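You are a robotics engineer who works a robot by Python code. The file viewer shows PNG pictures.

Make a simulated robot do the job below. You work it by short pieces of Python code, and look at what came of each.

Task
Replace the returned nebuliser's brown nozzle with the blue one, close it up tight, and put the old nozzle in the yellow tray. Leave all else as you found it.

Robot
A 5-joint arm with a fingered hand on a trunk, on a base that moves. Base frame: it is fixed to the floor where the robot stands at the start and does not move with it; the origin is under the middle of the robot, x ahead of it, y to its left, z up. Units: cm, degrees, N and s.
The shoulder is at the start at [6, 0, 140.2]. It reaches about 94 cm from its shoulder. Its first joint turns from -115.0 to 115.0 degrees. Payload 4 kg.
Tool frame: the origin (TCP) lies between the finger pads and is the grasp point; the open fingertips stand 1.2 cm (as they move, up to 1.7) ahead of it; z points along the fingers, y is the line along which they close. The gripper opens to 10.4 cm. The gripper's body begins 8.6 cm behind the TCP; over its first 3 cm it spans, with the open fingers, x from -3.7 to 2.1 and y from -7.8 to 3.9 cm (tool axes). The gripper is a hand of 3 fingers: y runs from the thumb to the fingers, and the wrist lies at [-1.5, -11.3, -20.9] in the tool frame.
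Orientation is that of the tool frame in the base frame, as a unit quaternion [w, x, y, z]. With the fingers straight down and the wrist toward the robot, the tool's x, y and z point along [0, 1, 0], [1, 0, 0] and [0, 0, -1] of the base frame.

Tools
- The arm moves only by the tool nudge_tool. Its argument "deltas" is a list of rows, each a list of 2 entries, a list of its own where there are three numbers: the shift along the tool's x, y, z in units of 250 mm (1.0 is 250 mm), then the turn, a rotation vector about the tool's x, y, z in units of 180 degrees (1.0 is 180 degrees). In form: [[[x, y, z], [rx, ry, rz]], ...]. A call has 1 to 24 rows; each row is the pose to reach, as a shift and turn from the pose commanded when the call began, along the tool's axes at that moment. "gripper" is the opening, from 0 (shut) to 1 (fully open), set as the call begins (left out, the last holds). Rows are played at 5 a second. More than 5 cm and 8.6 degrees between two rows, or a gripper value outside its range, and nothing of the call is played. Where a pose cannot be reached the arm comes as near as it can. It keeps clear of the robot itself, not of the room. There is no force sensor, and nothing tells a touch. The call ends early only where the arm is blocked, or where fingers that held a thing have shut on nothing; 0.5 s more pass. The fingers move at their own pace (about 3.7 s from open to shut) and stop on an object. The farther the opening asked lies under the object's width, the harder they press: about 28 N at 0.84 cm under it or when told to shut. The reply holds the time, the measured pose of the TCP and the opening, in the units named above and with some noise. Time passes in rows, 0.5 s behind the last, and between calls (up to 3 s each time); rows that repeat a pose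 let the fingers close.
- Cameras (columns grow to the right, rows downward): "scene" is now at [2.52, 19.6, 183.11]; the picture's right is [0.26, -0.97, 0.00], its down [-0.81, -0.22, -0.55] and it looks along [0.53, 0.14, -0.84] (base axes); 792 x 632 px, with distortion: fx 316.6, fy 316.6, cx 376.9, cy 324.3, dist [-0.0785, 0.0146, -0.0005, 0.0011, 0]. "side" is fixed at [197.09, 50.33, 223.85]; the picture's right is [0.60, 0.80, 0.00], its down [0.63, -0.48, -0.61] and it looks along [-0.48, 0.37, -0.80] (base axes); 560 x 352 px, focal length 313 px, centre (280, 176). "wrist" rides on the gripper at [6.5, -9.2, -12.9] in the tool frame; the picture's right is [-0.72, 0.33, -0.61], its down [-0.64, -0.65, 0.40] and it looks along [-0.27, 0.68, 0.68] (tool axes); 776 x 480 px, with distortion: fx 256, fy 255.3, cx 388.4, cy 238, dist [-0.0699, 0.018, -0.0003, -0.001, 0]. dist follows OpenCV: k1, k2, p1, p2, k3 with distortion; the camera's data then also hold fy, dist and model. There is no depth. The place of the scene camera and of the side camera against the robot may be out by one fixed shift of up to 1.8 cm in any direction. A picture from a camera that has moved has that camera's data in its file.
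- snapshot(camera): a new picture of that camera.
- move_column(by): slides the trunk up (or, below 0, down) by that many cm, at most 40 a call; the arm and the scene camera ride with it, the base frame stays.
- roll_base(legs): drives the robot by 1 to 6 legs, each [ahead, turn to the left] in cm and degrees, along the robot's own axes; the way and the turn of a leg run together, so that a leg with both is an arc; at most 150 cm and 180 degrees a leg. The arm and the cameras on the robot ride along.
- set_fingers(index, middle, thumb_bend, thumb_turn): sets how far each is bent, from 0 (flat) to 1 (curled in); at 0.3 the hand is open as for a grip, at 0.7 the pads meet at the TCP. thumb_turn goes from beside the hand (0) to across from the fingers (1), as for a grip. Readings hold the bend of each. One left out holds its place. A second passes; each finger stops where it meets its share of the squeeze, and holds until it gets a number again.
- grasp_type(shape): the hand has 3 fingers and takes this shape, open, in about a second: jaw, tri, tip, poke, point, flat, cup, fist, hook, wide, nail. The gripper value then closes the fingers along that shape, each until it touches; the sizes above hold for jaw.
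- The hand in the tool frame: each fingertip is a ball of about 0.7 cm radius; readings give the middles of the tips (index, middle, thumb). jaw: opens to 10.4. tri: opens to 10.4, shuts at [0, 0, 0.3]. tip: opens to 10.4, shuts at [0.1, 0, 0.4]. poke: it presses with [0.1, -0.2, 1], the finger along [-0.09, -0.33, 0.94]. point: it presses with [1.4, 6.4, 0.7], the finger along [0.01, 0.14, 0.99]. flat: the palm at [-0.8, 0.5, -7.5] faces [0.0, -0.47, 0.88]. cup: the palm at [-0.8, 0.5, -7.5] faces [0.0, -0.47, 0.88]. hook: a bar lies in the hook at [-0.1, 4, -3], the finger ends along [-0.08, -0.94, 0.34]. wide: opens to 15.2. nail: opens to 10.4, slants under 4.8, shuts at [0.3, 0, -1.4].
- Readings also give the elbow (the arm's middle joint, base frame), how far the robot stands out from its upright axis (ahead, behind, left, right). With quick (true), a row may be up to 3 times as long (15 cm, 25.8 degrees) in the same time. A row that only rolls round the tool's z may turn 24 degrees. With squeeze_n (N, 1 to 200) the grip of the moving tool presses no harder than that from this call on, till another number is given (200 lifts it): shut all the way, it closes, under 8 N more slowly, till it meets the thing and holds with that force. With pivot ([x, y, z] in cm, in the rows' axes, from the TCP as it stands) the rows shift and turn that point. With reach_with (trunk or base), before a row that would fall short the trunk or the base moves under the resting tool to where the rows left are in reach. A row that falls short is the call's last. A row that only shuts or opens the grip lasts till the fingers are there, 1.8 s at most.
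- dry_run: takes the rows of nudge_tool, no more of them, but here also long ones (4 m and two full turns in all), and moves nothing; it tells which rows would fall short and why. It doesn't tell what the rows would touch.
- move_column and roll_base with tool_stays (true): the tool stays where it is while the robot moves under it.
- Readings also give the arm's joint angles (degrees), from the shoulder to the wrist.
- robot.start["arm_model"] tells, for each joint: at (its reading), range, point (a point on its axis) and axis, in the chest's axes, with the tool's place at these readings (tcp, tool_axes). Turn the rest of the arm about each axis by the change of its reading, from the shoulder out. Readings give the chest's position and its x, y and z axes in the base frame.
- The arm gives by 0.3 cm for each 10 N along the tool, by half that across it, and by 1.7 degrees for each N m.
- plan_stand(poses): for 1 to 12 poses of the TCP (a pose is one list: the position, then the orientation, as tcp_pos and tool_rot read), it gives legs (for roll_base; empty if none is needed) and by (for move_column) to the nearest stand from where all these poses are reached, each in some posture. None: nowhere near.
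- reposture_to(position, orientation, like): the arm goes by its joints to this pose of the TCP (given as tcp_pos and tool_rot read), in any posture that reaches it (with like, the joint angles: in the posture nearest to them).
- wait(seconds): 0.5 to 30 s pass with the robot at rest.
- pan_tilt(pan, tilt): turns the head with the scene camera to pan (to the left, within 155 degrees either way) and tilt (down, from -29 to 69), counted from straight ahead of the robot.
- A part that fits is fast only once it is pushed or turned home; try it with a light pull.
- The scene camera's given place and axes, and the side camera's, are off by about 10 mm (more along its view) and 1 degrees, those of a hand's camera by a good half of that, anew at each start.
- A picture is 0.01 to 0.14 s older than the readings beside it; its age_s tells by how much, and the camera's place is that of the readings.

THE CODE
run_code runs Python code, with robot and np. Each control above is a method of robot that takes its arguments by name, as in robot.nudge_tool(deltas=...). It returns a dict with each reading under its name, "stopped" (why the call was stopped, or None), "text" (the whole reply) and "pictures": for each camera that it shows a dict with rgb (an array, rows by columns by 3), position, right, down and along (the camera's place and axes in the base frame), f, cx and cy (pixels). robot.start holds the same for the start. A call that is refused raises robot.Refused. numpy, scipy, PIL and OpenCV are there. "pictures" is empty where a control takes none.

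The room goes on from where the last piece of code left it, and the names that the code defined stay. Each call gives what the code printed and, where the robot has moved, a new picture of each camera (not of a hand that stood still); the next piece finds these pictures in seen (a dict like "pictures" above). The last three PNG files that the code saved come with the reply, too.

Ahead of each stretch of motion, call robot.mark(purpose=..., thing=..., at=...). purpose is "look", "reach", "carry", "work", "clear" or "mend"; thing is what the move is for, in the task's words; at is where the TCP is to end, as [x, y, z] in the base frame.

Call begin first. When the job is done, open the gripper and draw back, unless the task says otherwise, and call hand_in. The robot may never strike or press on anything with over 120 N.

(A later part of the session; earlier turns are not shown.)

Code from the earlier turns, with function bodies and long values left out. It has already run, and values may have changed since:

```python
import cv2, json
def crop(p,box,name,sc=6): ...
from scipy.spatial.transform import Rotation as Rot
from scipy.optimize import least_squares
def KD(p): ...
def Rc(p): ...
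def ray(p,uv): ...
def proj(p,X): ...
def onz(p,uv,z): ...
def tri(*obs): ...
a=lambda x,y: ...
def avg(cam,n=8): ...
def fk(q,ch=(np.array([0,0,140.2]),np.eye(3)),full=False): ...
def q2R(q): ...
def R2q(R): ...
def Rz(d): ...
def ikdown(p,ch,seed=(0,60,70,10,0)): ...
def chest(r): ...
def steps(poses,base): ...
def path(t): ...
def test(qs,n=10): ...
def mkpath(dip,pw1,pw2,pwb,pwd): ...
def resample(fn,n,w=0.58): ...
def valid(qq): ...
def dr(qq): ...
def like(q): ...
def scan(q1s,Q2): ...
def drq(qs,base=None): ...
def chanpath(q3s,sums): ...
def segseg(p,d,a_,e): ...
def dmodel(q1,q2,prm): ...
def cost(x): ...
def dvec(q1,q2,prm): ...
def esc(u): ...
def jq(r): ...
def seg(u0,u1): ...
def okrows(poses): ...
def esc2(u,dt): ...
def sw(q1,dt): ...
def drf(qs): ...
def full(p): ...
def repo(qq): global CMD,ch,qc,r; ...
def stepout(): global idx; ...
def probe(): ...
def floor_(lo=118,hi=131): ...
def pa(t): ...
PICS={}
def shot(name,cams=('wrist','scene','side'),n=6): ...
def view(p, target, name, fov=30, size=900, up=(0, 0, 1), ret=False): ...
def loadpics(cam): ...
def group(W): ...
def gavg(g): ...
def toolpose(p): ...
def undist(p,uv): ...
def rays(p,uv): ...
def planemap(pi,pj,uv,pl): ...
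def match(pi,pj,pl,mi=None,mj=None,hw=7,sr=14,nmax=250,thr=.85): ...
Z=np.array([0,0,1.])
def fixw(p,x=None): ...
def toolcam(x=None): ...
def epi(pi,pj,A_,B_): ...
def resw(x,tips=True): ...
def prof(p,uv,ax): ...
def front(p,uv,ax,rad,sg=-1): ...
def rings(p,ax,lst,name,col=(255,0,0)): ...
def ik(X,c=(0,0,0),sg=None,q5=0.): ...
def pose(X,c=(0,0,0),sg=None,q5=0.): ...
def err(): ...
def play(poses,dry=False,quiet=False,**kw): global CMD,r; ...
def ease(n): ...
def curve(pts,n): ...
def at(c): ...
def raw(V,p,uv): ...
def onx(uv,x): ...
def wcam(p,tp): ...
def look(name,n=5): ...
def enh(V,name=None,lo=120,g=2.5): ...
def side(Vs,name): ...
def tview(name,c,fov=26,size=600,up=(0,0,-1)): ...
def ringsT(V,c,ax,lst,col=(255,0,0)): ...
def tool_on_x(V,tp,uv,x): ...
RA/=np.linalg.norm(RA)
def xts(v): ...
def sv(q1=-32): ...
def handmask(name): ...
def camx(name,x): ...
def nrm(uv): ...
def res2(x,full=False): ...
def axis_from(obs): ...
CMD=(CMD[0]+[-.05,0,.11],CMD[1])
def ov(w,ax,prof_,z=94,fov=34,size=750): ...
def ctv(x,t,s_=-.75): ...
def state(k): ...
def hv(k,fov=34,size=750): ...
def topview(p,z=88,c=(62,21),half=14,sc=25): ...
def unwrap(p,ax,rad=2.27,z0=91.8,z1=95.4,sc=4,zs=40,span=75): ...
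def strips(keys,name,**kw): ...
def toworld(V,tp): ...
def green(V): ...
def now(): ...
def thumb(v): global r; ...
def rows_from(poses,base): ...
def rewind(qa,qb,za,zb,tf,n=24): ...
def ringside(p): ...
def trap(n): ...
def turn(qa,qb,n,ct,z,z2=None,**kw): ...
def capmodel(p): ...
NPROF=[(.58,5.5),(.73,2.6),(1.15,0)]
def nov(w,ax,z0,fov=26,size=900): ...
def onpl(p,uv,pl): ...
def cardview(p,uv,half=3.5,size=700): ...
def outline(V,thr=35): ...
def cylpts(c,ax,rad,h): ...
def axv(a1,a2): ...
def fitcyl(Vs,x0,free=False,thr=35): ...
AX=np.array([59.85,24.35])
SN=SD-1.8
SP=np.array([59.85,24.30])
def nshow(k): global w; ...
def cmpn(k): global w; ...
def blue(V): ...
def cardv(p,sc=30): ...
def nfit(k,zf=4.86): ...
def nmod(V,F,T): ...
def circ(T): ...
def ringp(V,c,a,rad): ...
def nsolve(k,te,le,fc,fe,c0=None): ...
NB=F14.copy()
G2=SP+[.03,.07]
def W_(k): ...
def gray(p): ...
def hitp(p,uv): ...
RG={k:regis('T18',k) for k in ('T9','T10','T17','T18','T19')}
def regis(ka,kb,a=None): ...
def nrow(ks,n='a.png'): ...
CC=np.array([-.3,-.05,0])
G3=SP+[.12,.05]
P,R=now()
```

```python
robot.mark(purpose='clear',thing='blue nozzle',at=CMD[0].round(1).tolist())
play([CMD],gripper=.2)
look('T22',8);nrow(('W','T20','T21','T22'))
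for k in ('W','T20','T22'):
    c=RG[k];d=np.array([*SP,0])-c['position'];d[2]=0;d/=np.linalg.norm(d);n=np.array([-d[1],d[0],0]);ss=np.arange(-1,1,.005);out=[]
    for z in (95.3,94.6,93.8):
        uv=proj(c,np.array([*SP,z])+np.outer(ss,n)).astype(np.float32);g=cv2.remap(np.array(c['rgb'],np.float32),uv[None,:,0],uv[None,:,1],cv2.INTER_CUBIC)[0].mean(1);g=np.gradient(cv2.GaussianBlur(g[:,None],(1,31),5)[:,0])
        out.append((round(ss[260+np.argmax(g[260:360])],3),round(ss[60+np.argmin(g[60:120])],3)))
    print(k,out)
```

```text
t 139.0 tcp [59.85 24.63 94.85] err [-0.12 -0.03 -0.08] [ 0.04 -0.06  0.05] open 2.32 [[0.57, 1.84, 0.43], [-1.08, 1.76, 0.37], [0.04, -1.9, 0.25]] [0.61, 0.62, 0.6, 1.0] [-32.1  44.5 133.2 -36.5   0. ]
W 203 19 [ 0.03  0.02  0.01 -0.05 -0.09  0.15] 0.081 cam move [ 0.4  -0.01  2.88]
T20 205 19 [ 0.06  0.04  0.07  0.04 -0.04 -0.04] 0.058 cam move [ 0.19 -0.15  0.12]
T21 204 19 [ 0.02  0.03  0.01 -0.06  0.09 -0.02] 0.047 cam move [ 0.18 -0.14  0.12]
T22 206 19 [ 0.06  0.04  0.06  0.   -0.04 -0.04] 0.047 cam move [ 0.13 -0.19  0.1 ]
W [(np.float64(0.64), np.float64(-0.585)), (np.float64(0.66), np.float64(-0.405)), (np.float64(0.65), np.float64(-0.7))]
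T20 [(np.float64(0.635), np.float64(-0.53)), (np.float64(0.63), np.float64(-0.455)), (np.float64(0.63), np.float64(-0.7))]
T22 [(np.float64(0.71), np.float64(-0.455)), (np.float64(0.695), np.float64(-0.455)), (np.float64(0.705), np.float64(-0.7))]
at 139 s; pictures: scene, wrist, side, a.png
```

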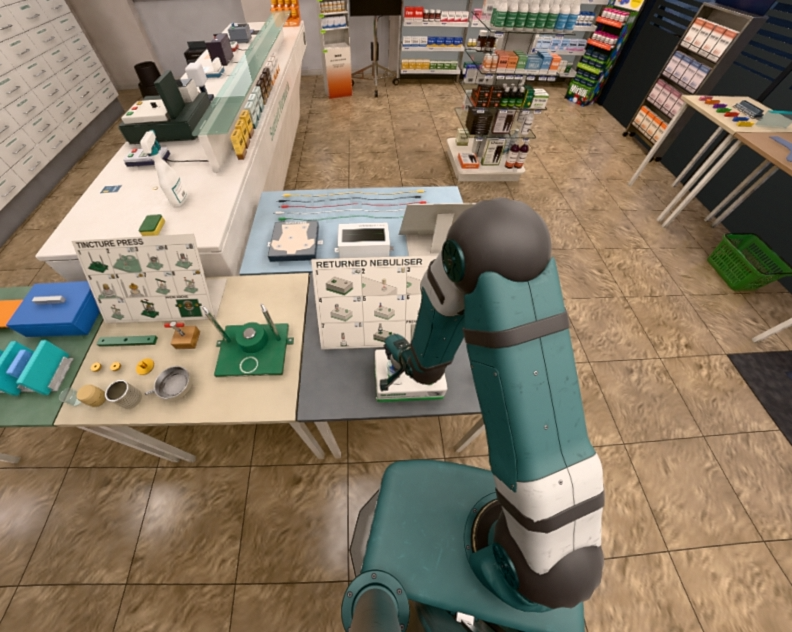

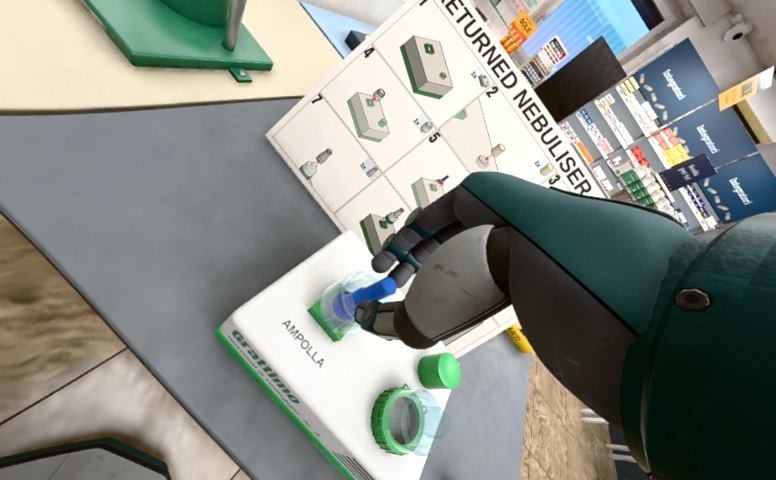

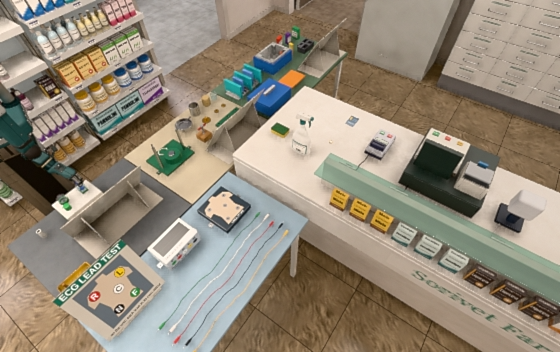

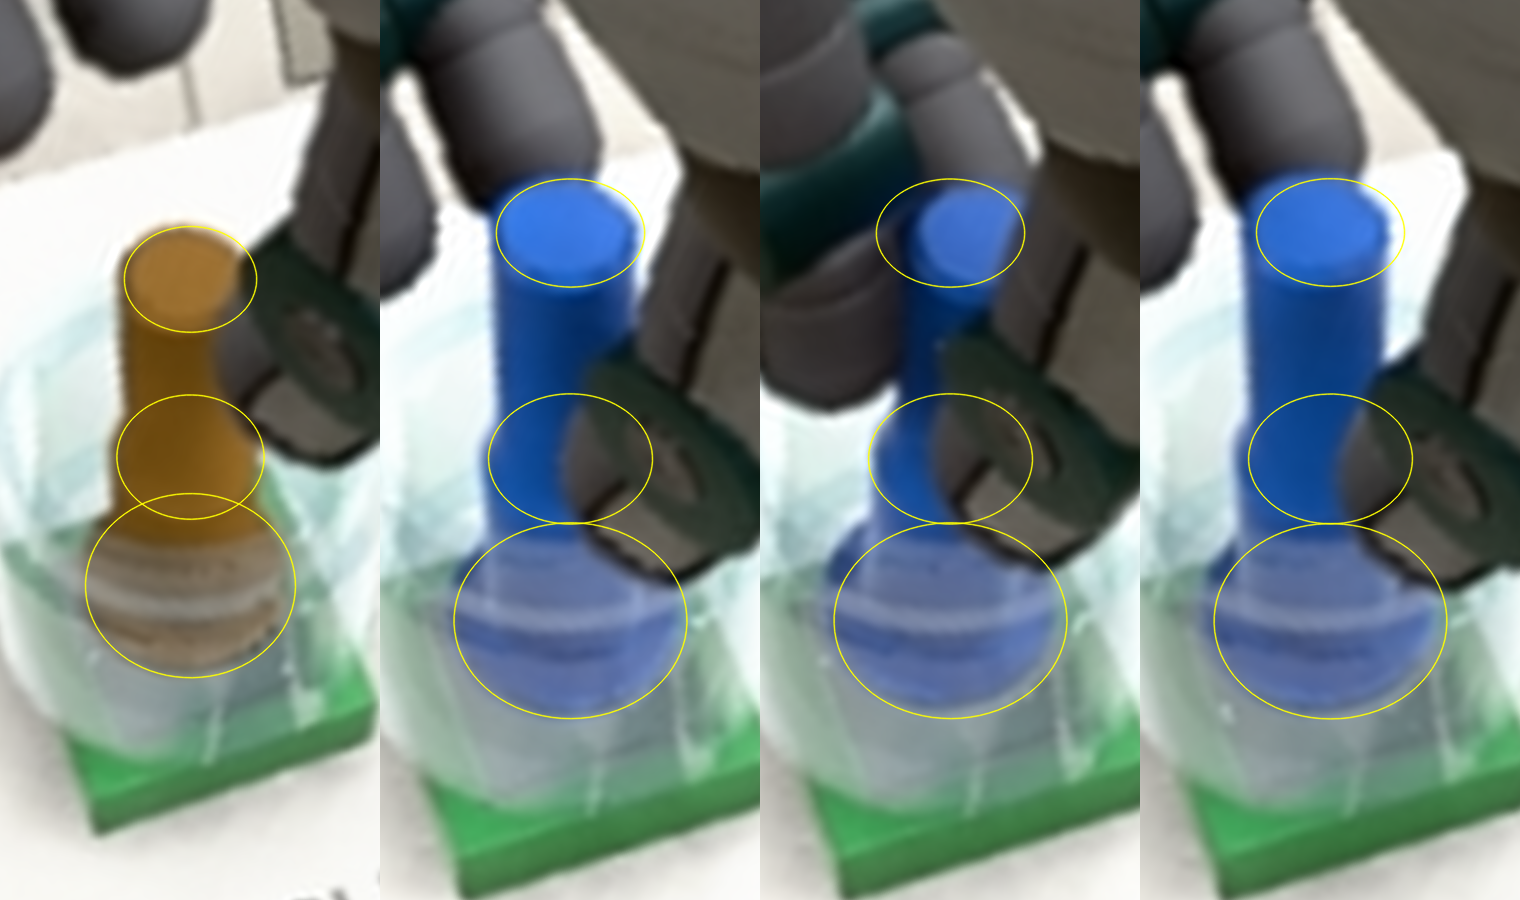

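```python
def line(c,z,ch_=None,w_=.15):
    d=np.array([*SP,0])-c['position'];d[2]=0;d/=np.linalg.norm(d);n=np.array([-d[1],d[0],0]);ss=np.arange(-1,1,.005);G_=[]
    for dz in np.linspace(-w_,w_,7):
        uv=proj(c,np.array([*SP,z+dz])+np.outer(ss,n)).astype(np.float32);G_.append(cv2.remap(np.array(c['rgb'],np.float32),uv[None,:,0],uv[None,:,1],cv2.INTER_CUBIC)[0])
    return ss,np.mean(G_,0)
def edges(c,z,lo,hi,w_=.15):
    ss,g=line(c,z,None,w_);g=np.linalg.norm(np.gradient(cv2.GaussianBlur(g,(1,31),5),axis=0),axis=1);a=ss[np.argmax(g*((ss>lo)&(ss<hi)))];b=ss[np.argmax(g*((ss<-lo)&(ss>-hi)))];return round(float(a+b)/2,3),round(float(a-b)/2,3)
for k in ('Y','T5','T6','T12','T14','T15'):
    RG[k]=regis('W',k,RG['W']);print('   spike',[edges(RG[k],z,.2,.55) for z in ((90.2,90.8,91.3) if k in('Y','T5','T14') else (90.2,))])
for k in ('W','T20','T22'): print(k,[edges(RG[k],z,.4,.8,.05) for z in (95.6,95.45,95.3,95.1)])
def tv(c,z,cen,half,sc):
    V=topview(c,z,cen,half,sc);im=V['rgb'].astype(np.uint8).copy();n=im.shape[0];cv2.circle(im,(n//2,n//2),int(.58*sc),(255,255,0),1,cv2.LINE_AA);return dict(rgb=im)
side([tv(RG[k],95.5,SP,1.2,250) for k in ('W','T20','T22')],'a.png')
```

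```text
Y 200 15 [ 0.05  0.05  0.01 -0.02  0.13 -0.05] 0.109 cam move [0.08 0.07 3.45]
   spike [(0.095, 0.43), (0.085, 0.415), (0.068, 0.403)]
T5 199 16 [ 0.08  0.06  0.1  -0.03  0.04  0.03] 0.067 cam move [0.27 0.18 2.04]
   spike [(0.083, 0.418), (0.068, 0.413), (0.073, 0.423)]
T6 209 16 [ 0.03  0.01  0.09  0.01  0.06 -0.04] 0.061 cam move [-0.31 -0.09 -0.03]
   spike [(0.065, 0.415)]
T12 209 16 [ 0.1   0.02  0.06  0.04 -0.02 -0.08] 0.065 cam move [-0.14 -0.09  0.  ]
   spike [(0.08, 0.425)]
T14 188 14 [ 0.08  0.04  0.09  0.08 -0.02 -0.  ] 0.183 cam move [-1.49 -0.7  -1.07]
   spike [(0.063, 0.418), (0.068, 0.418), (0.05, 0.41)]
T15 210 16 [ 0.08  0.02  0.06  0.03  0.06 -0.1 ] 0.069 cam move [-0.32  0.02 -0.04]
   spike [(0.063, 0.408)]
W [(0.11, 0.53), (0.113, 0.533), (0.108, 0.538), (0.083, 0.568)]
T20 [(-0.057, 0.698), (-0.045, 0.675), (-0.025, 0.655), (0.0, 0.63)]
T22 [(0.13, 0.58), (0.123, 0.588), (0.125, 0.58), (0.128, 0.573)]
at 139 s; pictures: a.png
```

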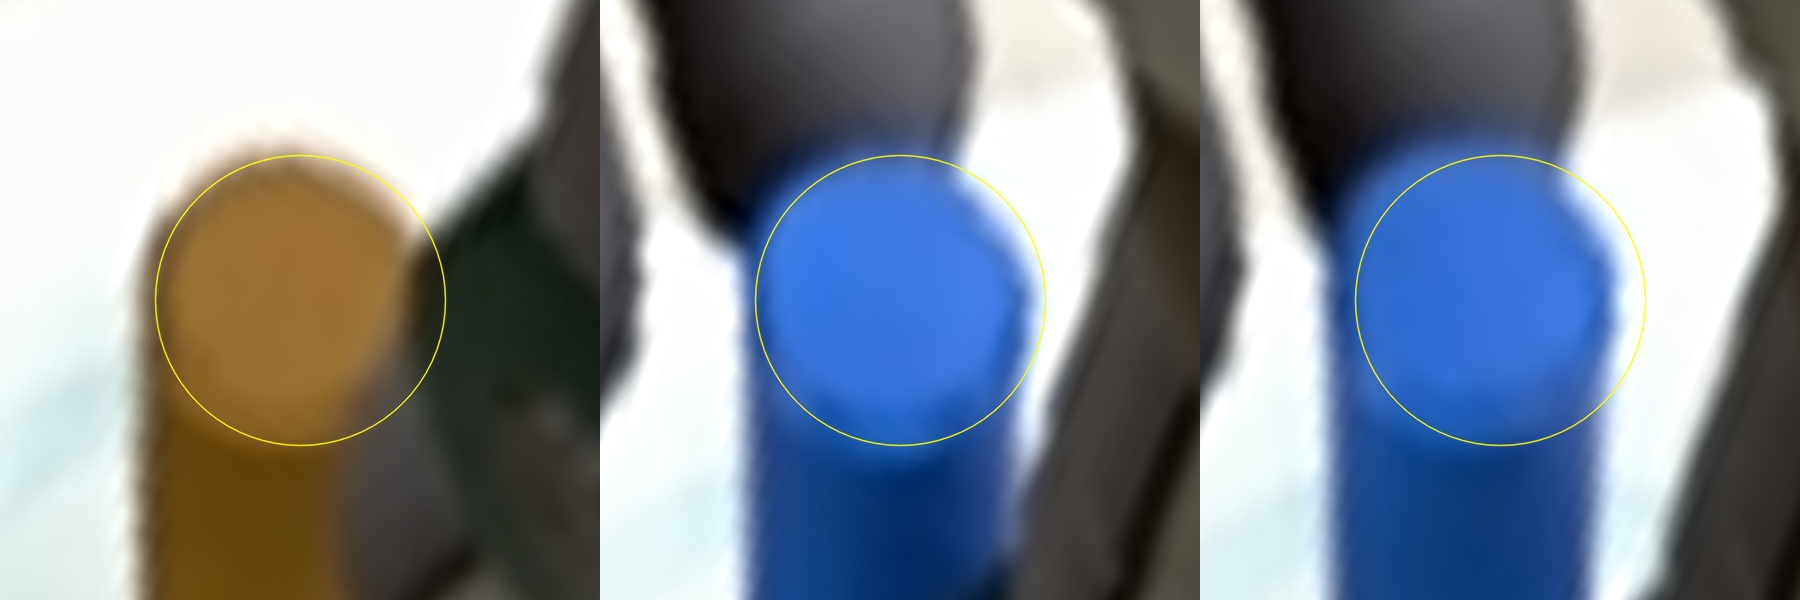

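```python
robot.mark(purpose='work',thing='blue nozzle',at=pose([*G3,94.7],CC,SN)[0].round(1).tolist())
play([CMD],gripper=0,squeeze_n=8)
look('T23')
play([pose([G3[0],G3[1]+.03,94.85+dz],CC,SN) for dz in (.3,1.1,2.2,3.1,3.3,2.9)])
look('T24');side([nfit('T23'),nfit('T24')],'a.png')
```

```text
t 140.5 tcp [59.85 24.63 94.85] err [-0.12 -0.03 -0.08] [ 0.04 -0.06  0.05] open 0.58 [[0.59, 0.75, 0.4], [-1.07, 0.77, 0.38], [-0.05, -1.14, 0.2]] [0.7, 0.69, 0.66, 1.0] [-32.1  44.5 133.2 -36.5   0. ]
t 142.1 tcp [59.85 24.66 97.75] err [-0.08 -0.04  0.03] [ 0.09 -0.14  0.02] open 0.64 [[0.65, 0.56, 0.36], [-1.07, 0.77, 0.38], [-0.05, -1.14, 0.2]] [0.7, 0.69, 0.66, 1.0] [-32.1  38.7 135.2 -32.8   0. ]
at 142 s; pictures: scene, wrist, side, a.png
```

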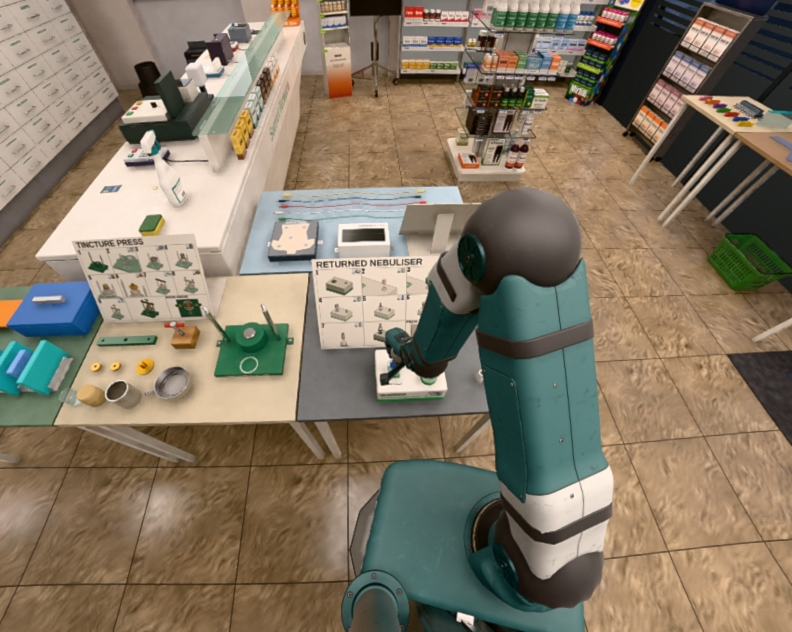

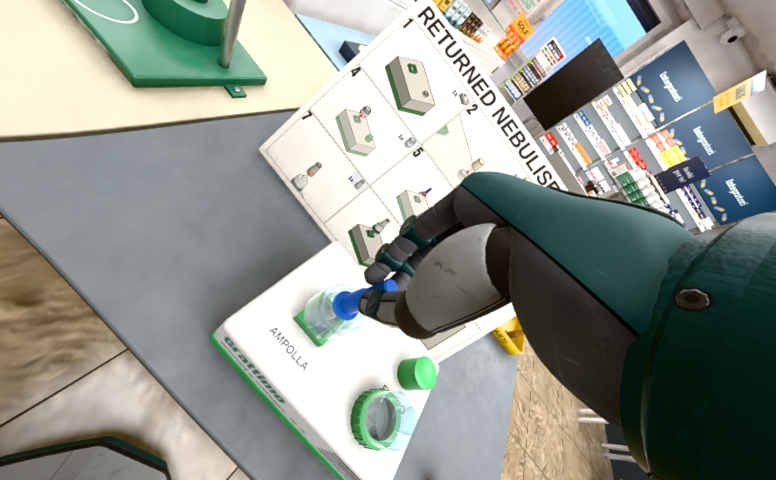

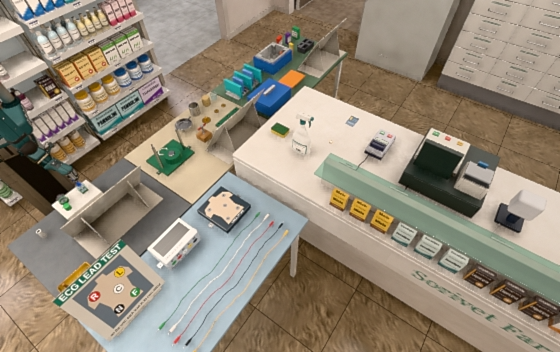

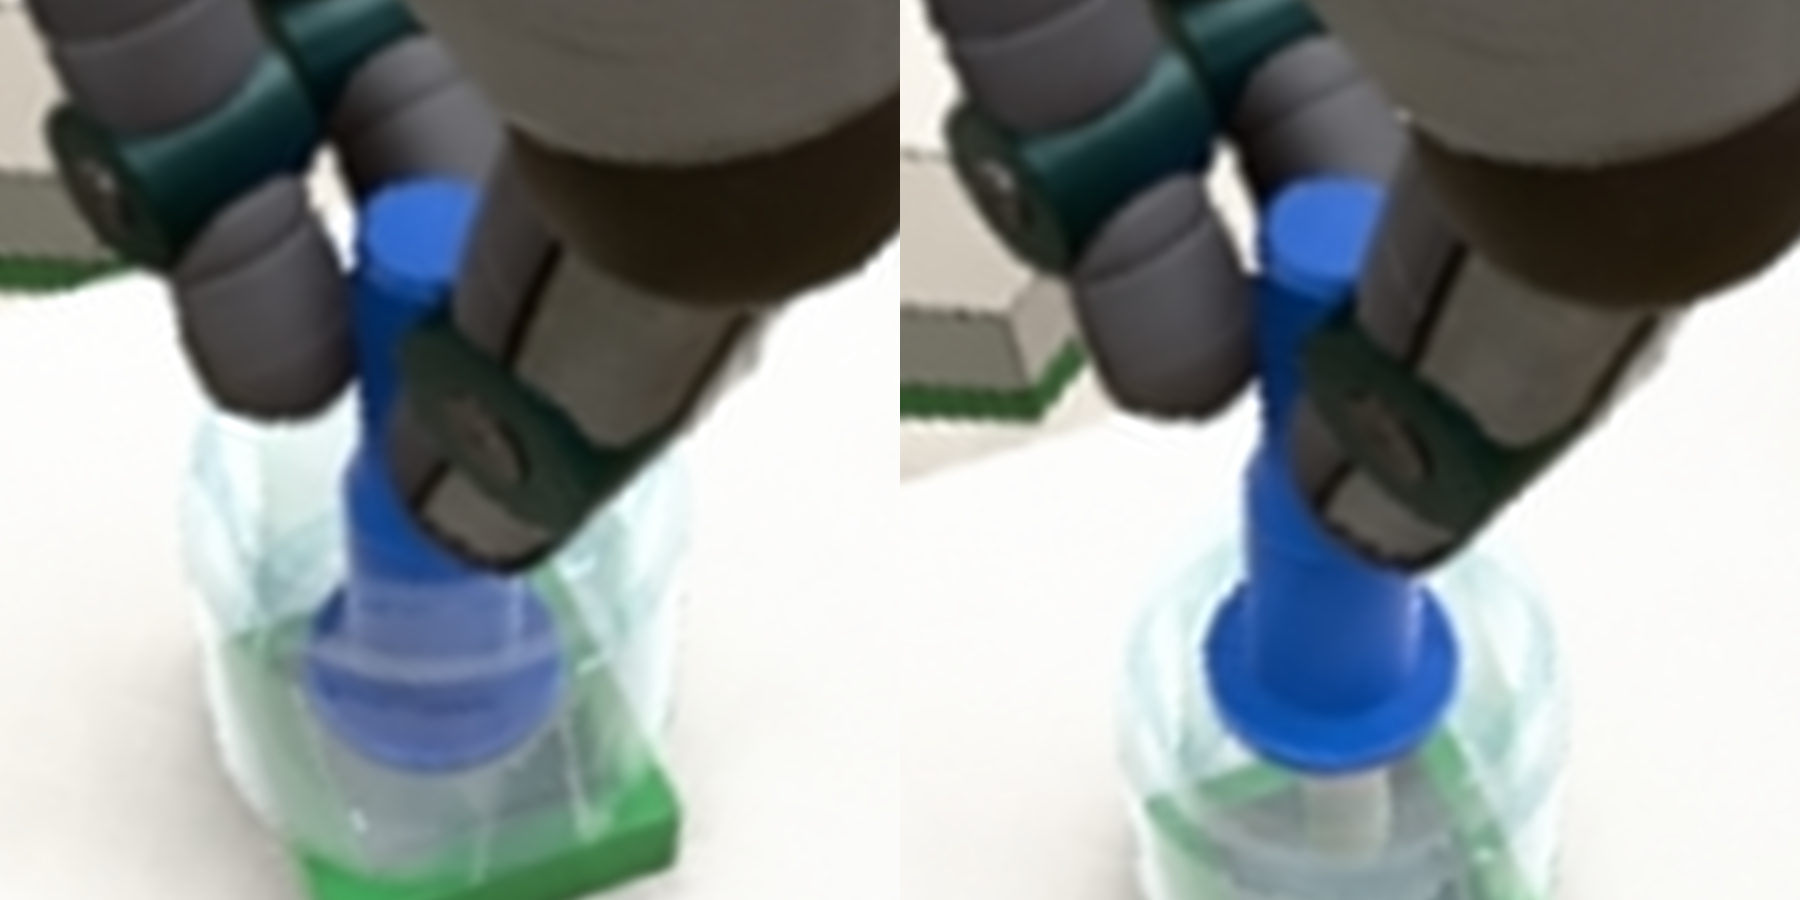

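```python
NB,NAx=nsolve('T24',178,365,432,775);RG['T24']=regis('W','T24',RG['W']);print(edges(RG['T24'],90.2,.2,.55))
G=G3+[-.04,-.08]
play([pose([*G,94.85+dz],CC,SN) for dz in (2.75,2.5,2.2,1.7,1.1,.7)])
look('T25');nrow(('W','T20','T25'))
```

```text
T24 c0 [-0.3  -0.04] foot [-0.24 -0.14  4.85] ax [-0.02  0.02 -1.  ] res [ 0.  -0.3 -0.   0.  -0.5 -0.3] world foot [59.92 24.43 92.93] tilt [-0.19 -1.44]
T24 210 16 [ 0.09  0.02  0.03 -0.03  0.03 -0.04] 0.061 cam move [-0.21 -0.18  0.18]
(0.058, 0.413)
t 143.7 tcp [59.81 24.55 95.55] err [-0.07 -0.04 -0.06] [-0.02 -0.09  0.09] open 0.64 [[0.65, 0.56, 0.36], [-1.07, 0.77, 0.38], [-0.05, -1.14, 0.2]] [0.7, 0.69, 0.66, 1.0] [-32.   43.1 133.8 -35.7  -0.1]
W 203 19 [ 0.03  0.02  0.01 -0.05 -0.09  0.15] 0.081 cam move [ 0.4  -0.01  2.88]
T20 205 19 [ 0.06  0.04  0.07  0.04 -0.04 -0.04] 0.058 cam move [ 0.19 -0.15  0.12]
T25 206 18 [ 0.1   0.02  0.03  0.02 -0.07 -0.04] 0.049 cam move [ 0.17 -0.28  0.77]
at 144 s; pictures: scene, wrist, side, a.png
```

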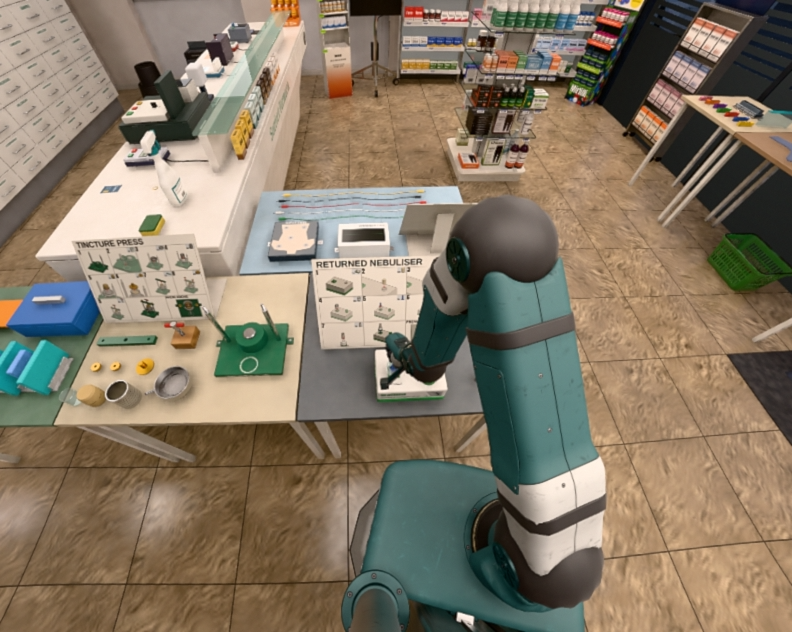

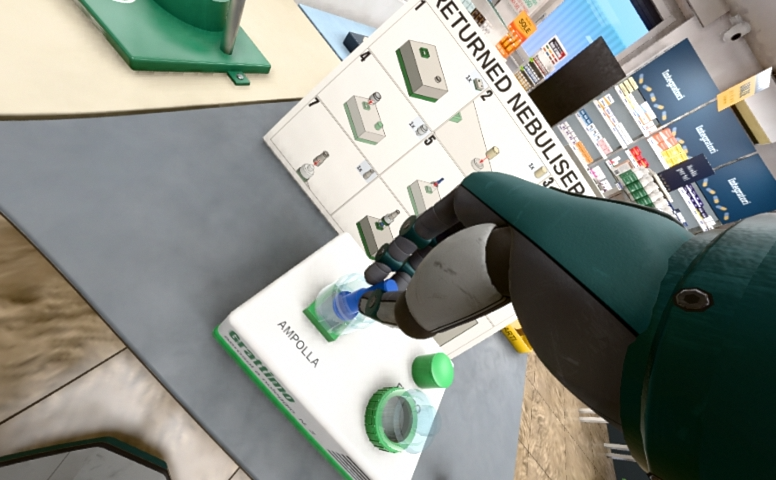

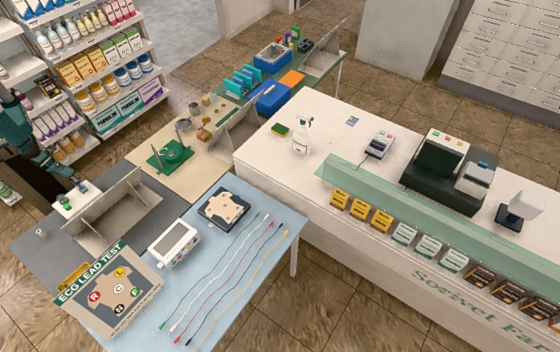

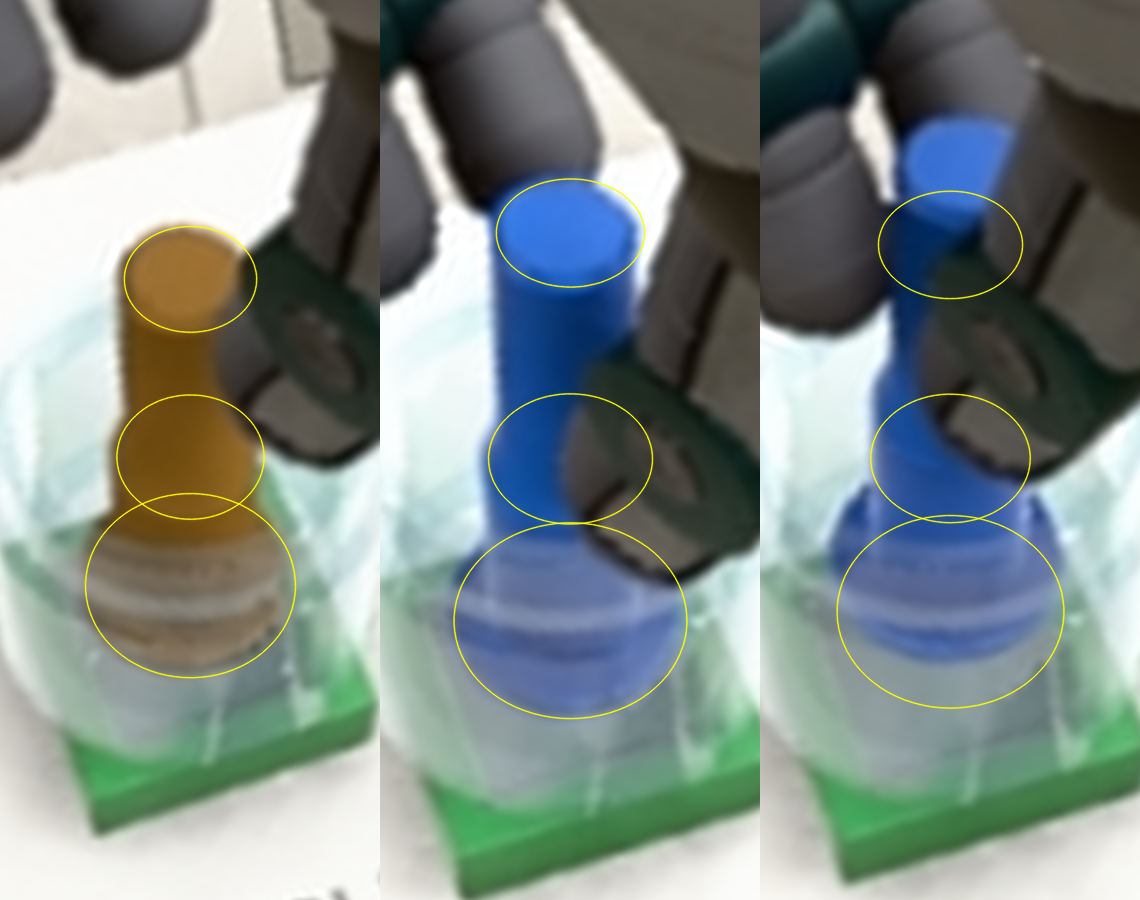

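```python
G=G3+[-.07,.06]
play([pose([*G,94.85+dz],CC,SN) for dz in (.55,.3,.05,-.2,-.38)])
look('T26');nrow(('W','T20','T26'))
```

```text
t 145.1 tcp [59.78 24.69 94.47] err [-0.15  0.04  0.18] [ 0.09  0.09 -0.02] open 0.65 [[0.58, 0.73, 0.43], [-1.07, 0.77, 0.38], [0.03, -1.26, 0.21]] [0.7, 0.69, 0.66, 1.0] [-32.3  44.7 133.1 -36.5   0.2]
W 203 19 [ 0.03  0.02  0.01 -0.05 -0.09  0.15] 0.081 cam move [ 0.4  -0.01  2.88]
T20 205 19 [ 0.06  0.04  0.07  0.04 -0.04 -0.04] 0.058 cam move [ 0.19 -0.15  0.12]
T26 204 19 [ 0.02 -0.03  0.1   0.04 -0.12 -0.01] 0.047 cam move [ 0.01 -0.16  0.05]
at 145 s; pictures: scene, wrist, side, a.png
```

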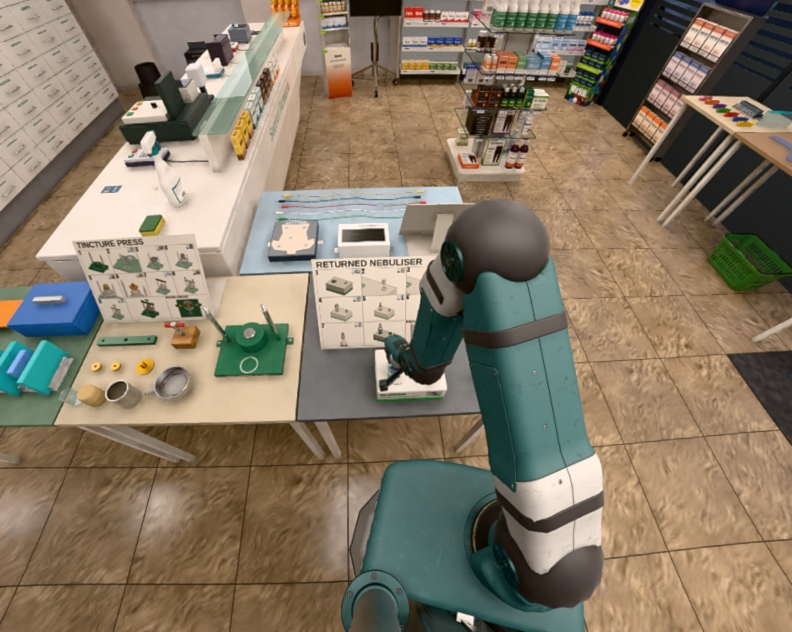

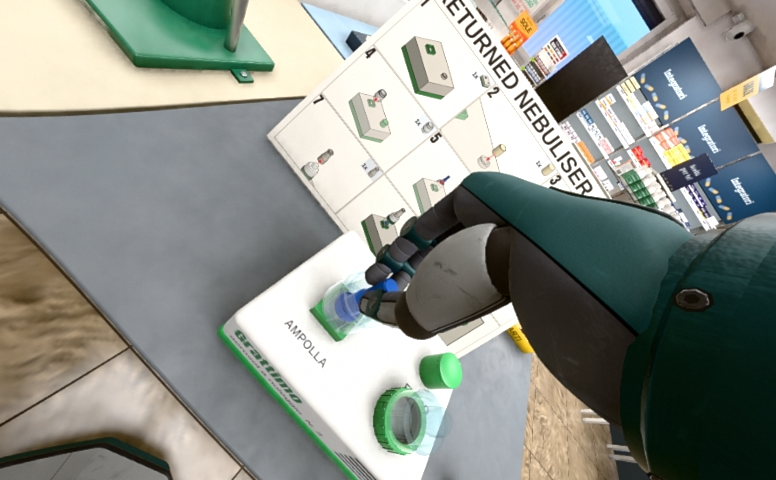

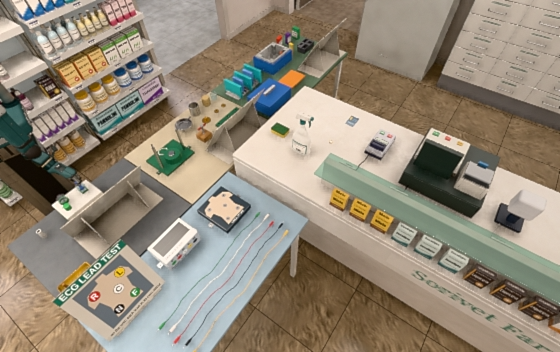

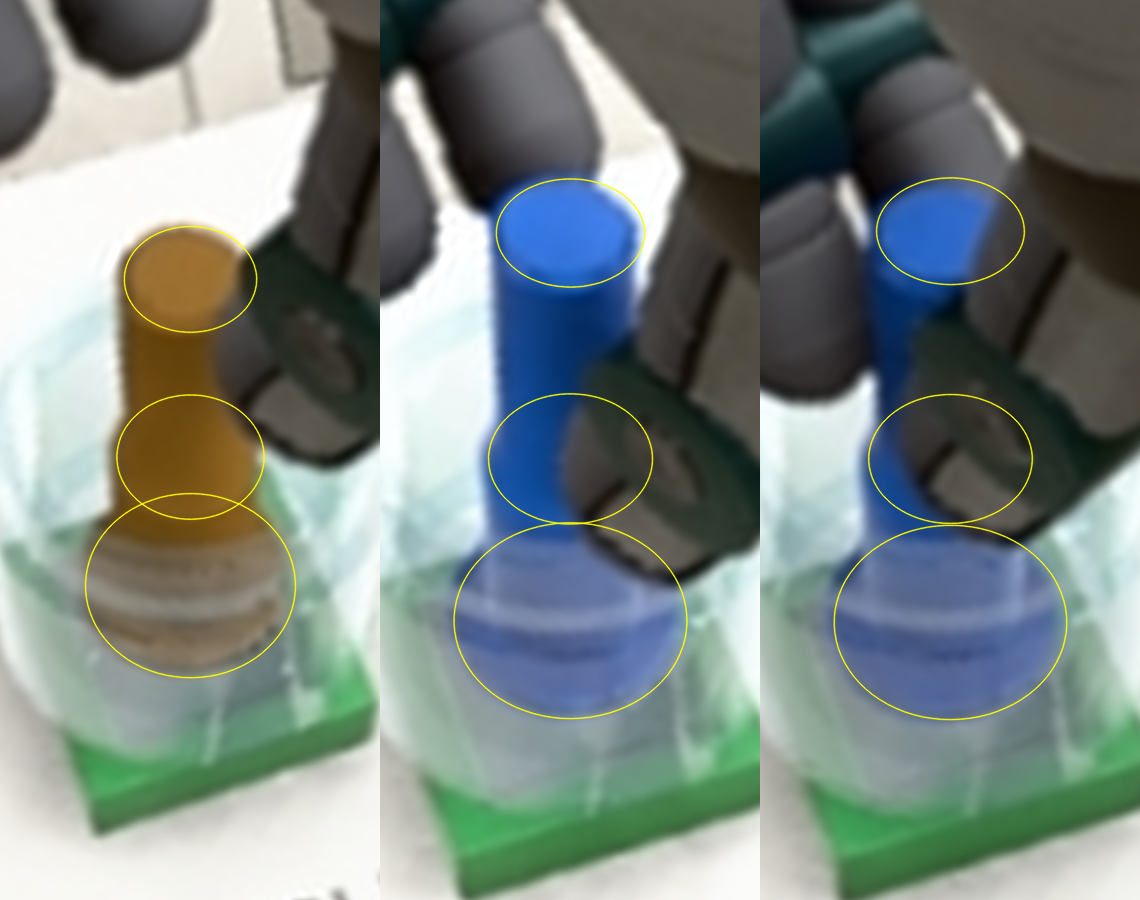

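```python
for k in ['H','I','J','K0','K','L','M','N','O','O2','P0','P','Q','R','S','T','U','V']:
    rr=PICS[k]['r'];P,R=PICS[k]['w']['tp'];T=P+np.array(rr['fingertips'])@R.T
    print(k,rr['clock'],rr.get('shape'),rr['opening'],rr['bend'],'q5',jq(rr)[4],xts(rr['fingertips']).round(2).tolist(),'z',T[:,2],'r',np.linalg.norm(T[:,:2]-AX,axis=1))
side([hv(k,36,600) for k in ('K0','K','P')],'a.png');side([hv(k,36,600) for k in ('R','S','T')],'b.png')
```

```text
H 38.2 hook 4.0 [0.58, 0.5, 0.77, 0.17] q5 -0.2 [[0.84, 3.64, 0.75], [-0.99, 3.67, 1.68], [4.89, 6.48, -0.44]] z [104.24 103.44 106.61] r [10.98 12.87  7.96]
I 40.3 fingers 5.95 [0.76, 0.73, 0.79, 0.18] q5 -0.2 [[0.73, 2.89, -1.01], [-1.01, 2.77, -0.52], [8.05, 1.95, -2.4]] z [105.43 104.95 106.21] r [10.87 12.61  3.55]
J 45.0 fingers 5.79 [0.76, 0.73, 0.39, 0.99] q5 119.9 [[0.73, 2.89, -1.01], [-1.01, 2.77, -0.52], [0.04, -4.12, -2.69]] z [100.34  99.85 102.03] r [2.85 2.74 4.29]
K0 47.4 fingers 5.79 [0.76, 0.73, 0.39, 0.99] q5 119.8 [[0.73, 2.89, -1.01], [-1.01, 2.77, -0.52], [0.04, -4.12, -2.69]] z [94.16 93.68 95.85] r [3.03 3.05 4.04]
K 48.5 fingers 4.45 [0.75, 0.71, 0.58, 1.0] q5 120.2 [[0.69, 3.05, -0.94], [-1.03, 3.22, -0.17], [-0.8, -2.72, -1.52]] z [94.5  93.75 95.09] r [2.88 2.99 3.1 ]
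L 50.5 fingers 4.42 [0.74, 0.71, 0.61, 1.0] q5 80.1 [[0.7, 3.26, -0.72], [-1.07, 3.31, -0.04], [0.1, -2.58, -1.37]] z [94.65 93.96 95.29] r [3.07 3.28 2.83]
M 52.9 fingers 4.4 [0.73, 0.7, 0.62, 1.0] q5 27.5 [[0.74, 3.28, -0.65], [-1.0, 3.3, 0.04], [0.15, -2.5, -1.28]] z [94.6 93.9 95.2] r [2.98 3.15 2.86]
N 56.2 fingers 4.39 [0.73, 0.69, 0.63, 1.0] q5 -62.6 [[0.74, 3.28, -0.65], [-1.0, 3.3, 0.04], [0.15, -2.5, -1.28]] z [94.77 94.09 95.4 ] r [2.88 3.17 2.93]
O 60.1 fingers 4.36 [0.73, 0.68, 0.63, 0.99] q5 -167.5 [[0.73, 3.24, -0.55], [-0.98, 3.26, 0.16], [0.21, -2.52, -1.21]] z [95.05 94.34 95.66] r [2.66 2.91 3.15]
O2 61.4 fingers 6.83 [0.73, 0.69, 0.36, 0.98] q5 -167.5 [[0.73, 3.24, -0.55], [-1.03, 3.36, 0.11], [-0.01, -4.55, -3.2]] z [95.17 94.51 97.82] r [2.91 3.21 4.94]
P0 66.7 fingers 6.47 [0.73, 0.68, 0.35, 0.98] q5 120.2 [[0.71, 3.22, -0.63], [-1.03, 3.36, 0.11], [0.01, -4.34, -2.9]] z [94.7  93.96 96.98] r [2.9  3.15 4.73]
P 67.9 fingers 4.36 [0.72, 0.64, 0.63, 1.0] q5 120.2 [[0.7, 3.44, -0.35], [-1.01, 3.64, 0.37], [-0.52, -2.32, -1.15]] z [94.68 93.96 95.49] r [2.96 3.11 2.96]
Q 72.2 fingers 4.25 [0.7, 0.6, 0.65, 1.0] q5 0.1 [[0.79, 3.64, -0.13], [-1.1, 3.7, 0.7], [-0.3, -1.99, -0.88]] z [95.02 94.19 95.73] r [2.96 3.09 2.81]
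R 77.3 fingers 4.06 [0.69, 0.62, 0.65, 1.0] q5 -160.1 [[0.83, 3.67, -0.02], [-1.12, 3.62, 0.48], [-0.42, -1.74, -0.81]] z [95.48 94.98 96.28] r [3.02 3.09 2.54]
S 78.9 fingers 4.06 [0.69, 0.62, 0.65, 1.0] q5 -160.0 [[0.83, 3.67, -0.02], [-1.05, 3.62, 0.56], [-0.42, -1.74, -0.81]] z [99.1  98.49 99.62] r [3.02 3.18 2.56]
T 82.0 fingers 4.06 [0.7, 0.63, 0.65, 1.0] q5 -169.3 [[0.81, 3.64, -0.15], [-1.06, 3.56, 0.43], [-0.42, -1.74, -0.81]] z [90.42 89.79 90.3 ] r [11.5   9.82  9.46]
U 83.2 fingers 6.7 [0.69, 0.62, 0.4, 1.0] q5 -169.2 [[0.81, 3.64, -0.15], [-1.06, 3.56, 0.43], [-0.27, -4.05, -2.77]] z [90.36 89.73 91.88] r [11.47  9.78 10.18]
V 85.5 fingers 6.27 [0.69, 0.62, 0.44, 0.99] q5 -150.0 [[0.81, 3.64, -0.15], [-1.06, 3.56, 0.43], [-0.03, -3.65, -2.4]] z [ 98.2   97.63 100.45] r [10.02  8.19 10.14]
at 145 s; pictures: a.png, b.png
```

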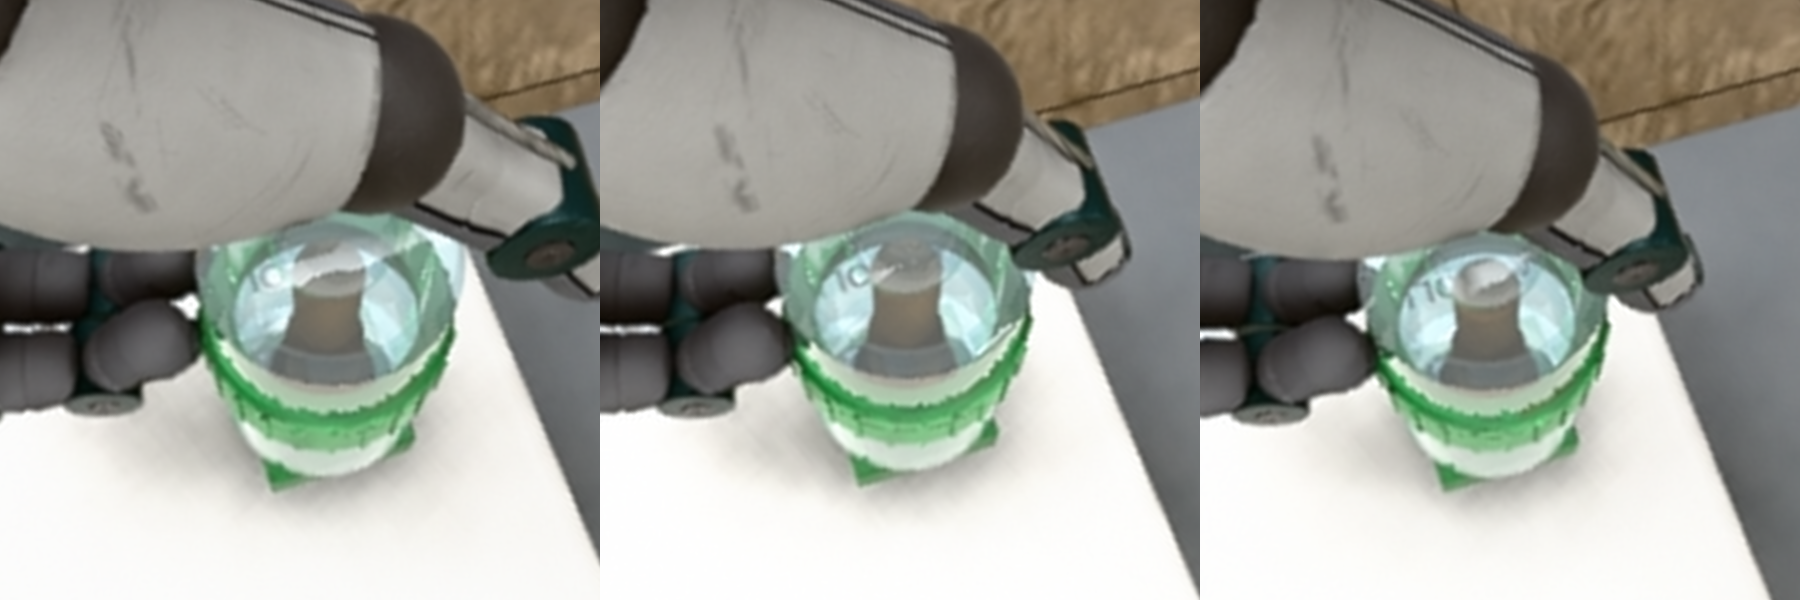

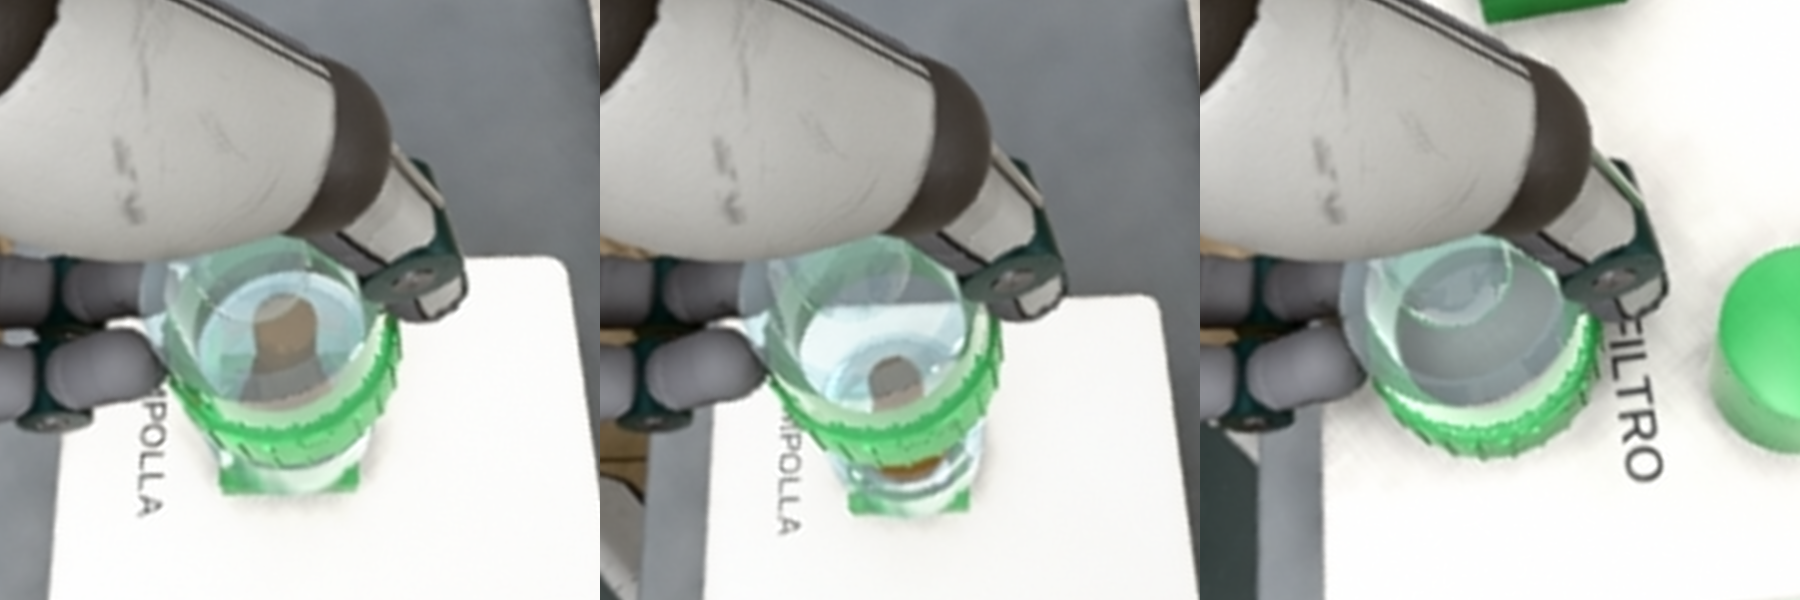

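```python
def onx(V,uv,x): o,d=ray(V,uv);return xts(o+d*(x-o[0])/d[0])
for k,pts in (('K0',[(105,403),(548,250)]),('K',[(95,403),(468,248)]),('R',[(40,420),(420,278)])):
    V=hv(k,36,600);T=np.array(PICS[k]['r']['fingertips'])
    print(k,'DIP',[onx(V,pts[0],T[0,0]+d) for d in (.7,.9)],'thumb IP',[onx(V,pts[1],T[2,0]+d) for d in (.8,1.0)],xts(T).round(2).tolist(),proj(V,T).round().tolist())
V=tview('K0',ctv(0,3,-1),60,1000,up=-RA);side([V],'a.png')
print(xts(V['position']),[list(PICS[k].keys()) for k in ('I','J','K0','T','U','V')])
```

```text
K0 DIP [array([1.43, 3.88, 0.15]), array([ 1.63,  3.74, -0.53])] thumb IP [array([ 0.84, -3.  , -4.66]), array([ 1.04, -2.88, -5.08])] [[0.73, 2.89, -1.01], [-1.01, 2.77, -0.52], [0.04, -4.12, -2.69]] [[153.0, 344.0], [167.0, 264.0], [581.0, 257.0]]
K DIP [array([1.39, 4.09, 0.27]), array([ 1.59,  3.94, -0.4 ])] thumb IP [array([ 0.  , -2.27, -3.03]), array([ 0.2 , -2.18, -3.44])] [[0.69, 3.05, -0.94], [-1.03, 3.22, -0.17], [-0.8, -2.72, -1.52]] [[144.0, 343.0], [145.0, 271.0], [475.0, 244.0]]
R DIP [array([1.53, 5.22, 0.83]), array([1.73, 5.02, 0.11])] thumb IP [array([ 0.38, -1.53, -2.77]), array([ 0.58, -1.46, -3.22])] [[0.83, 3.67, -0.02], [-1.12, 3.62, 0.48], [-0.42, -1.74, -0.81]] [[117.0, 368.0], [130.0, 281.0], [416.0, 282.0]]
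[  6.21   0.47 -15.94] [['wrist', 'r', 'w'], ['wrist', 'r', 'w', 'b'], ['wrist', 'r', 'w'], ['wrist', 'r', 'w'], ['wrist', 'r', 'w'], ['wrist', 'r', 'w']]
at 145 s; pictures: a.png
```

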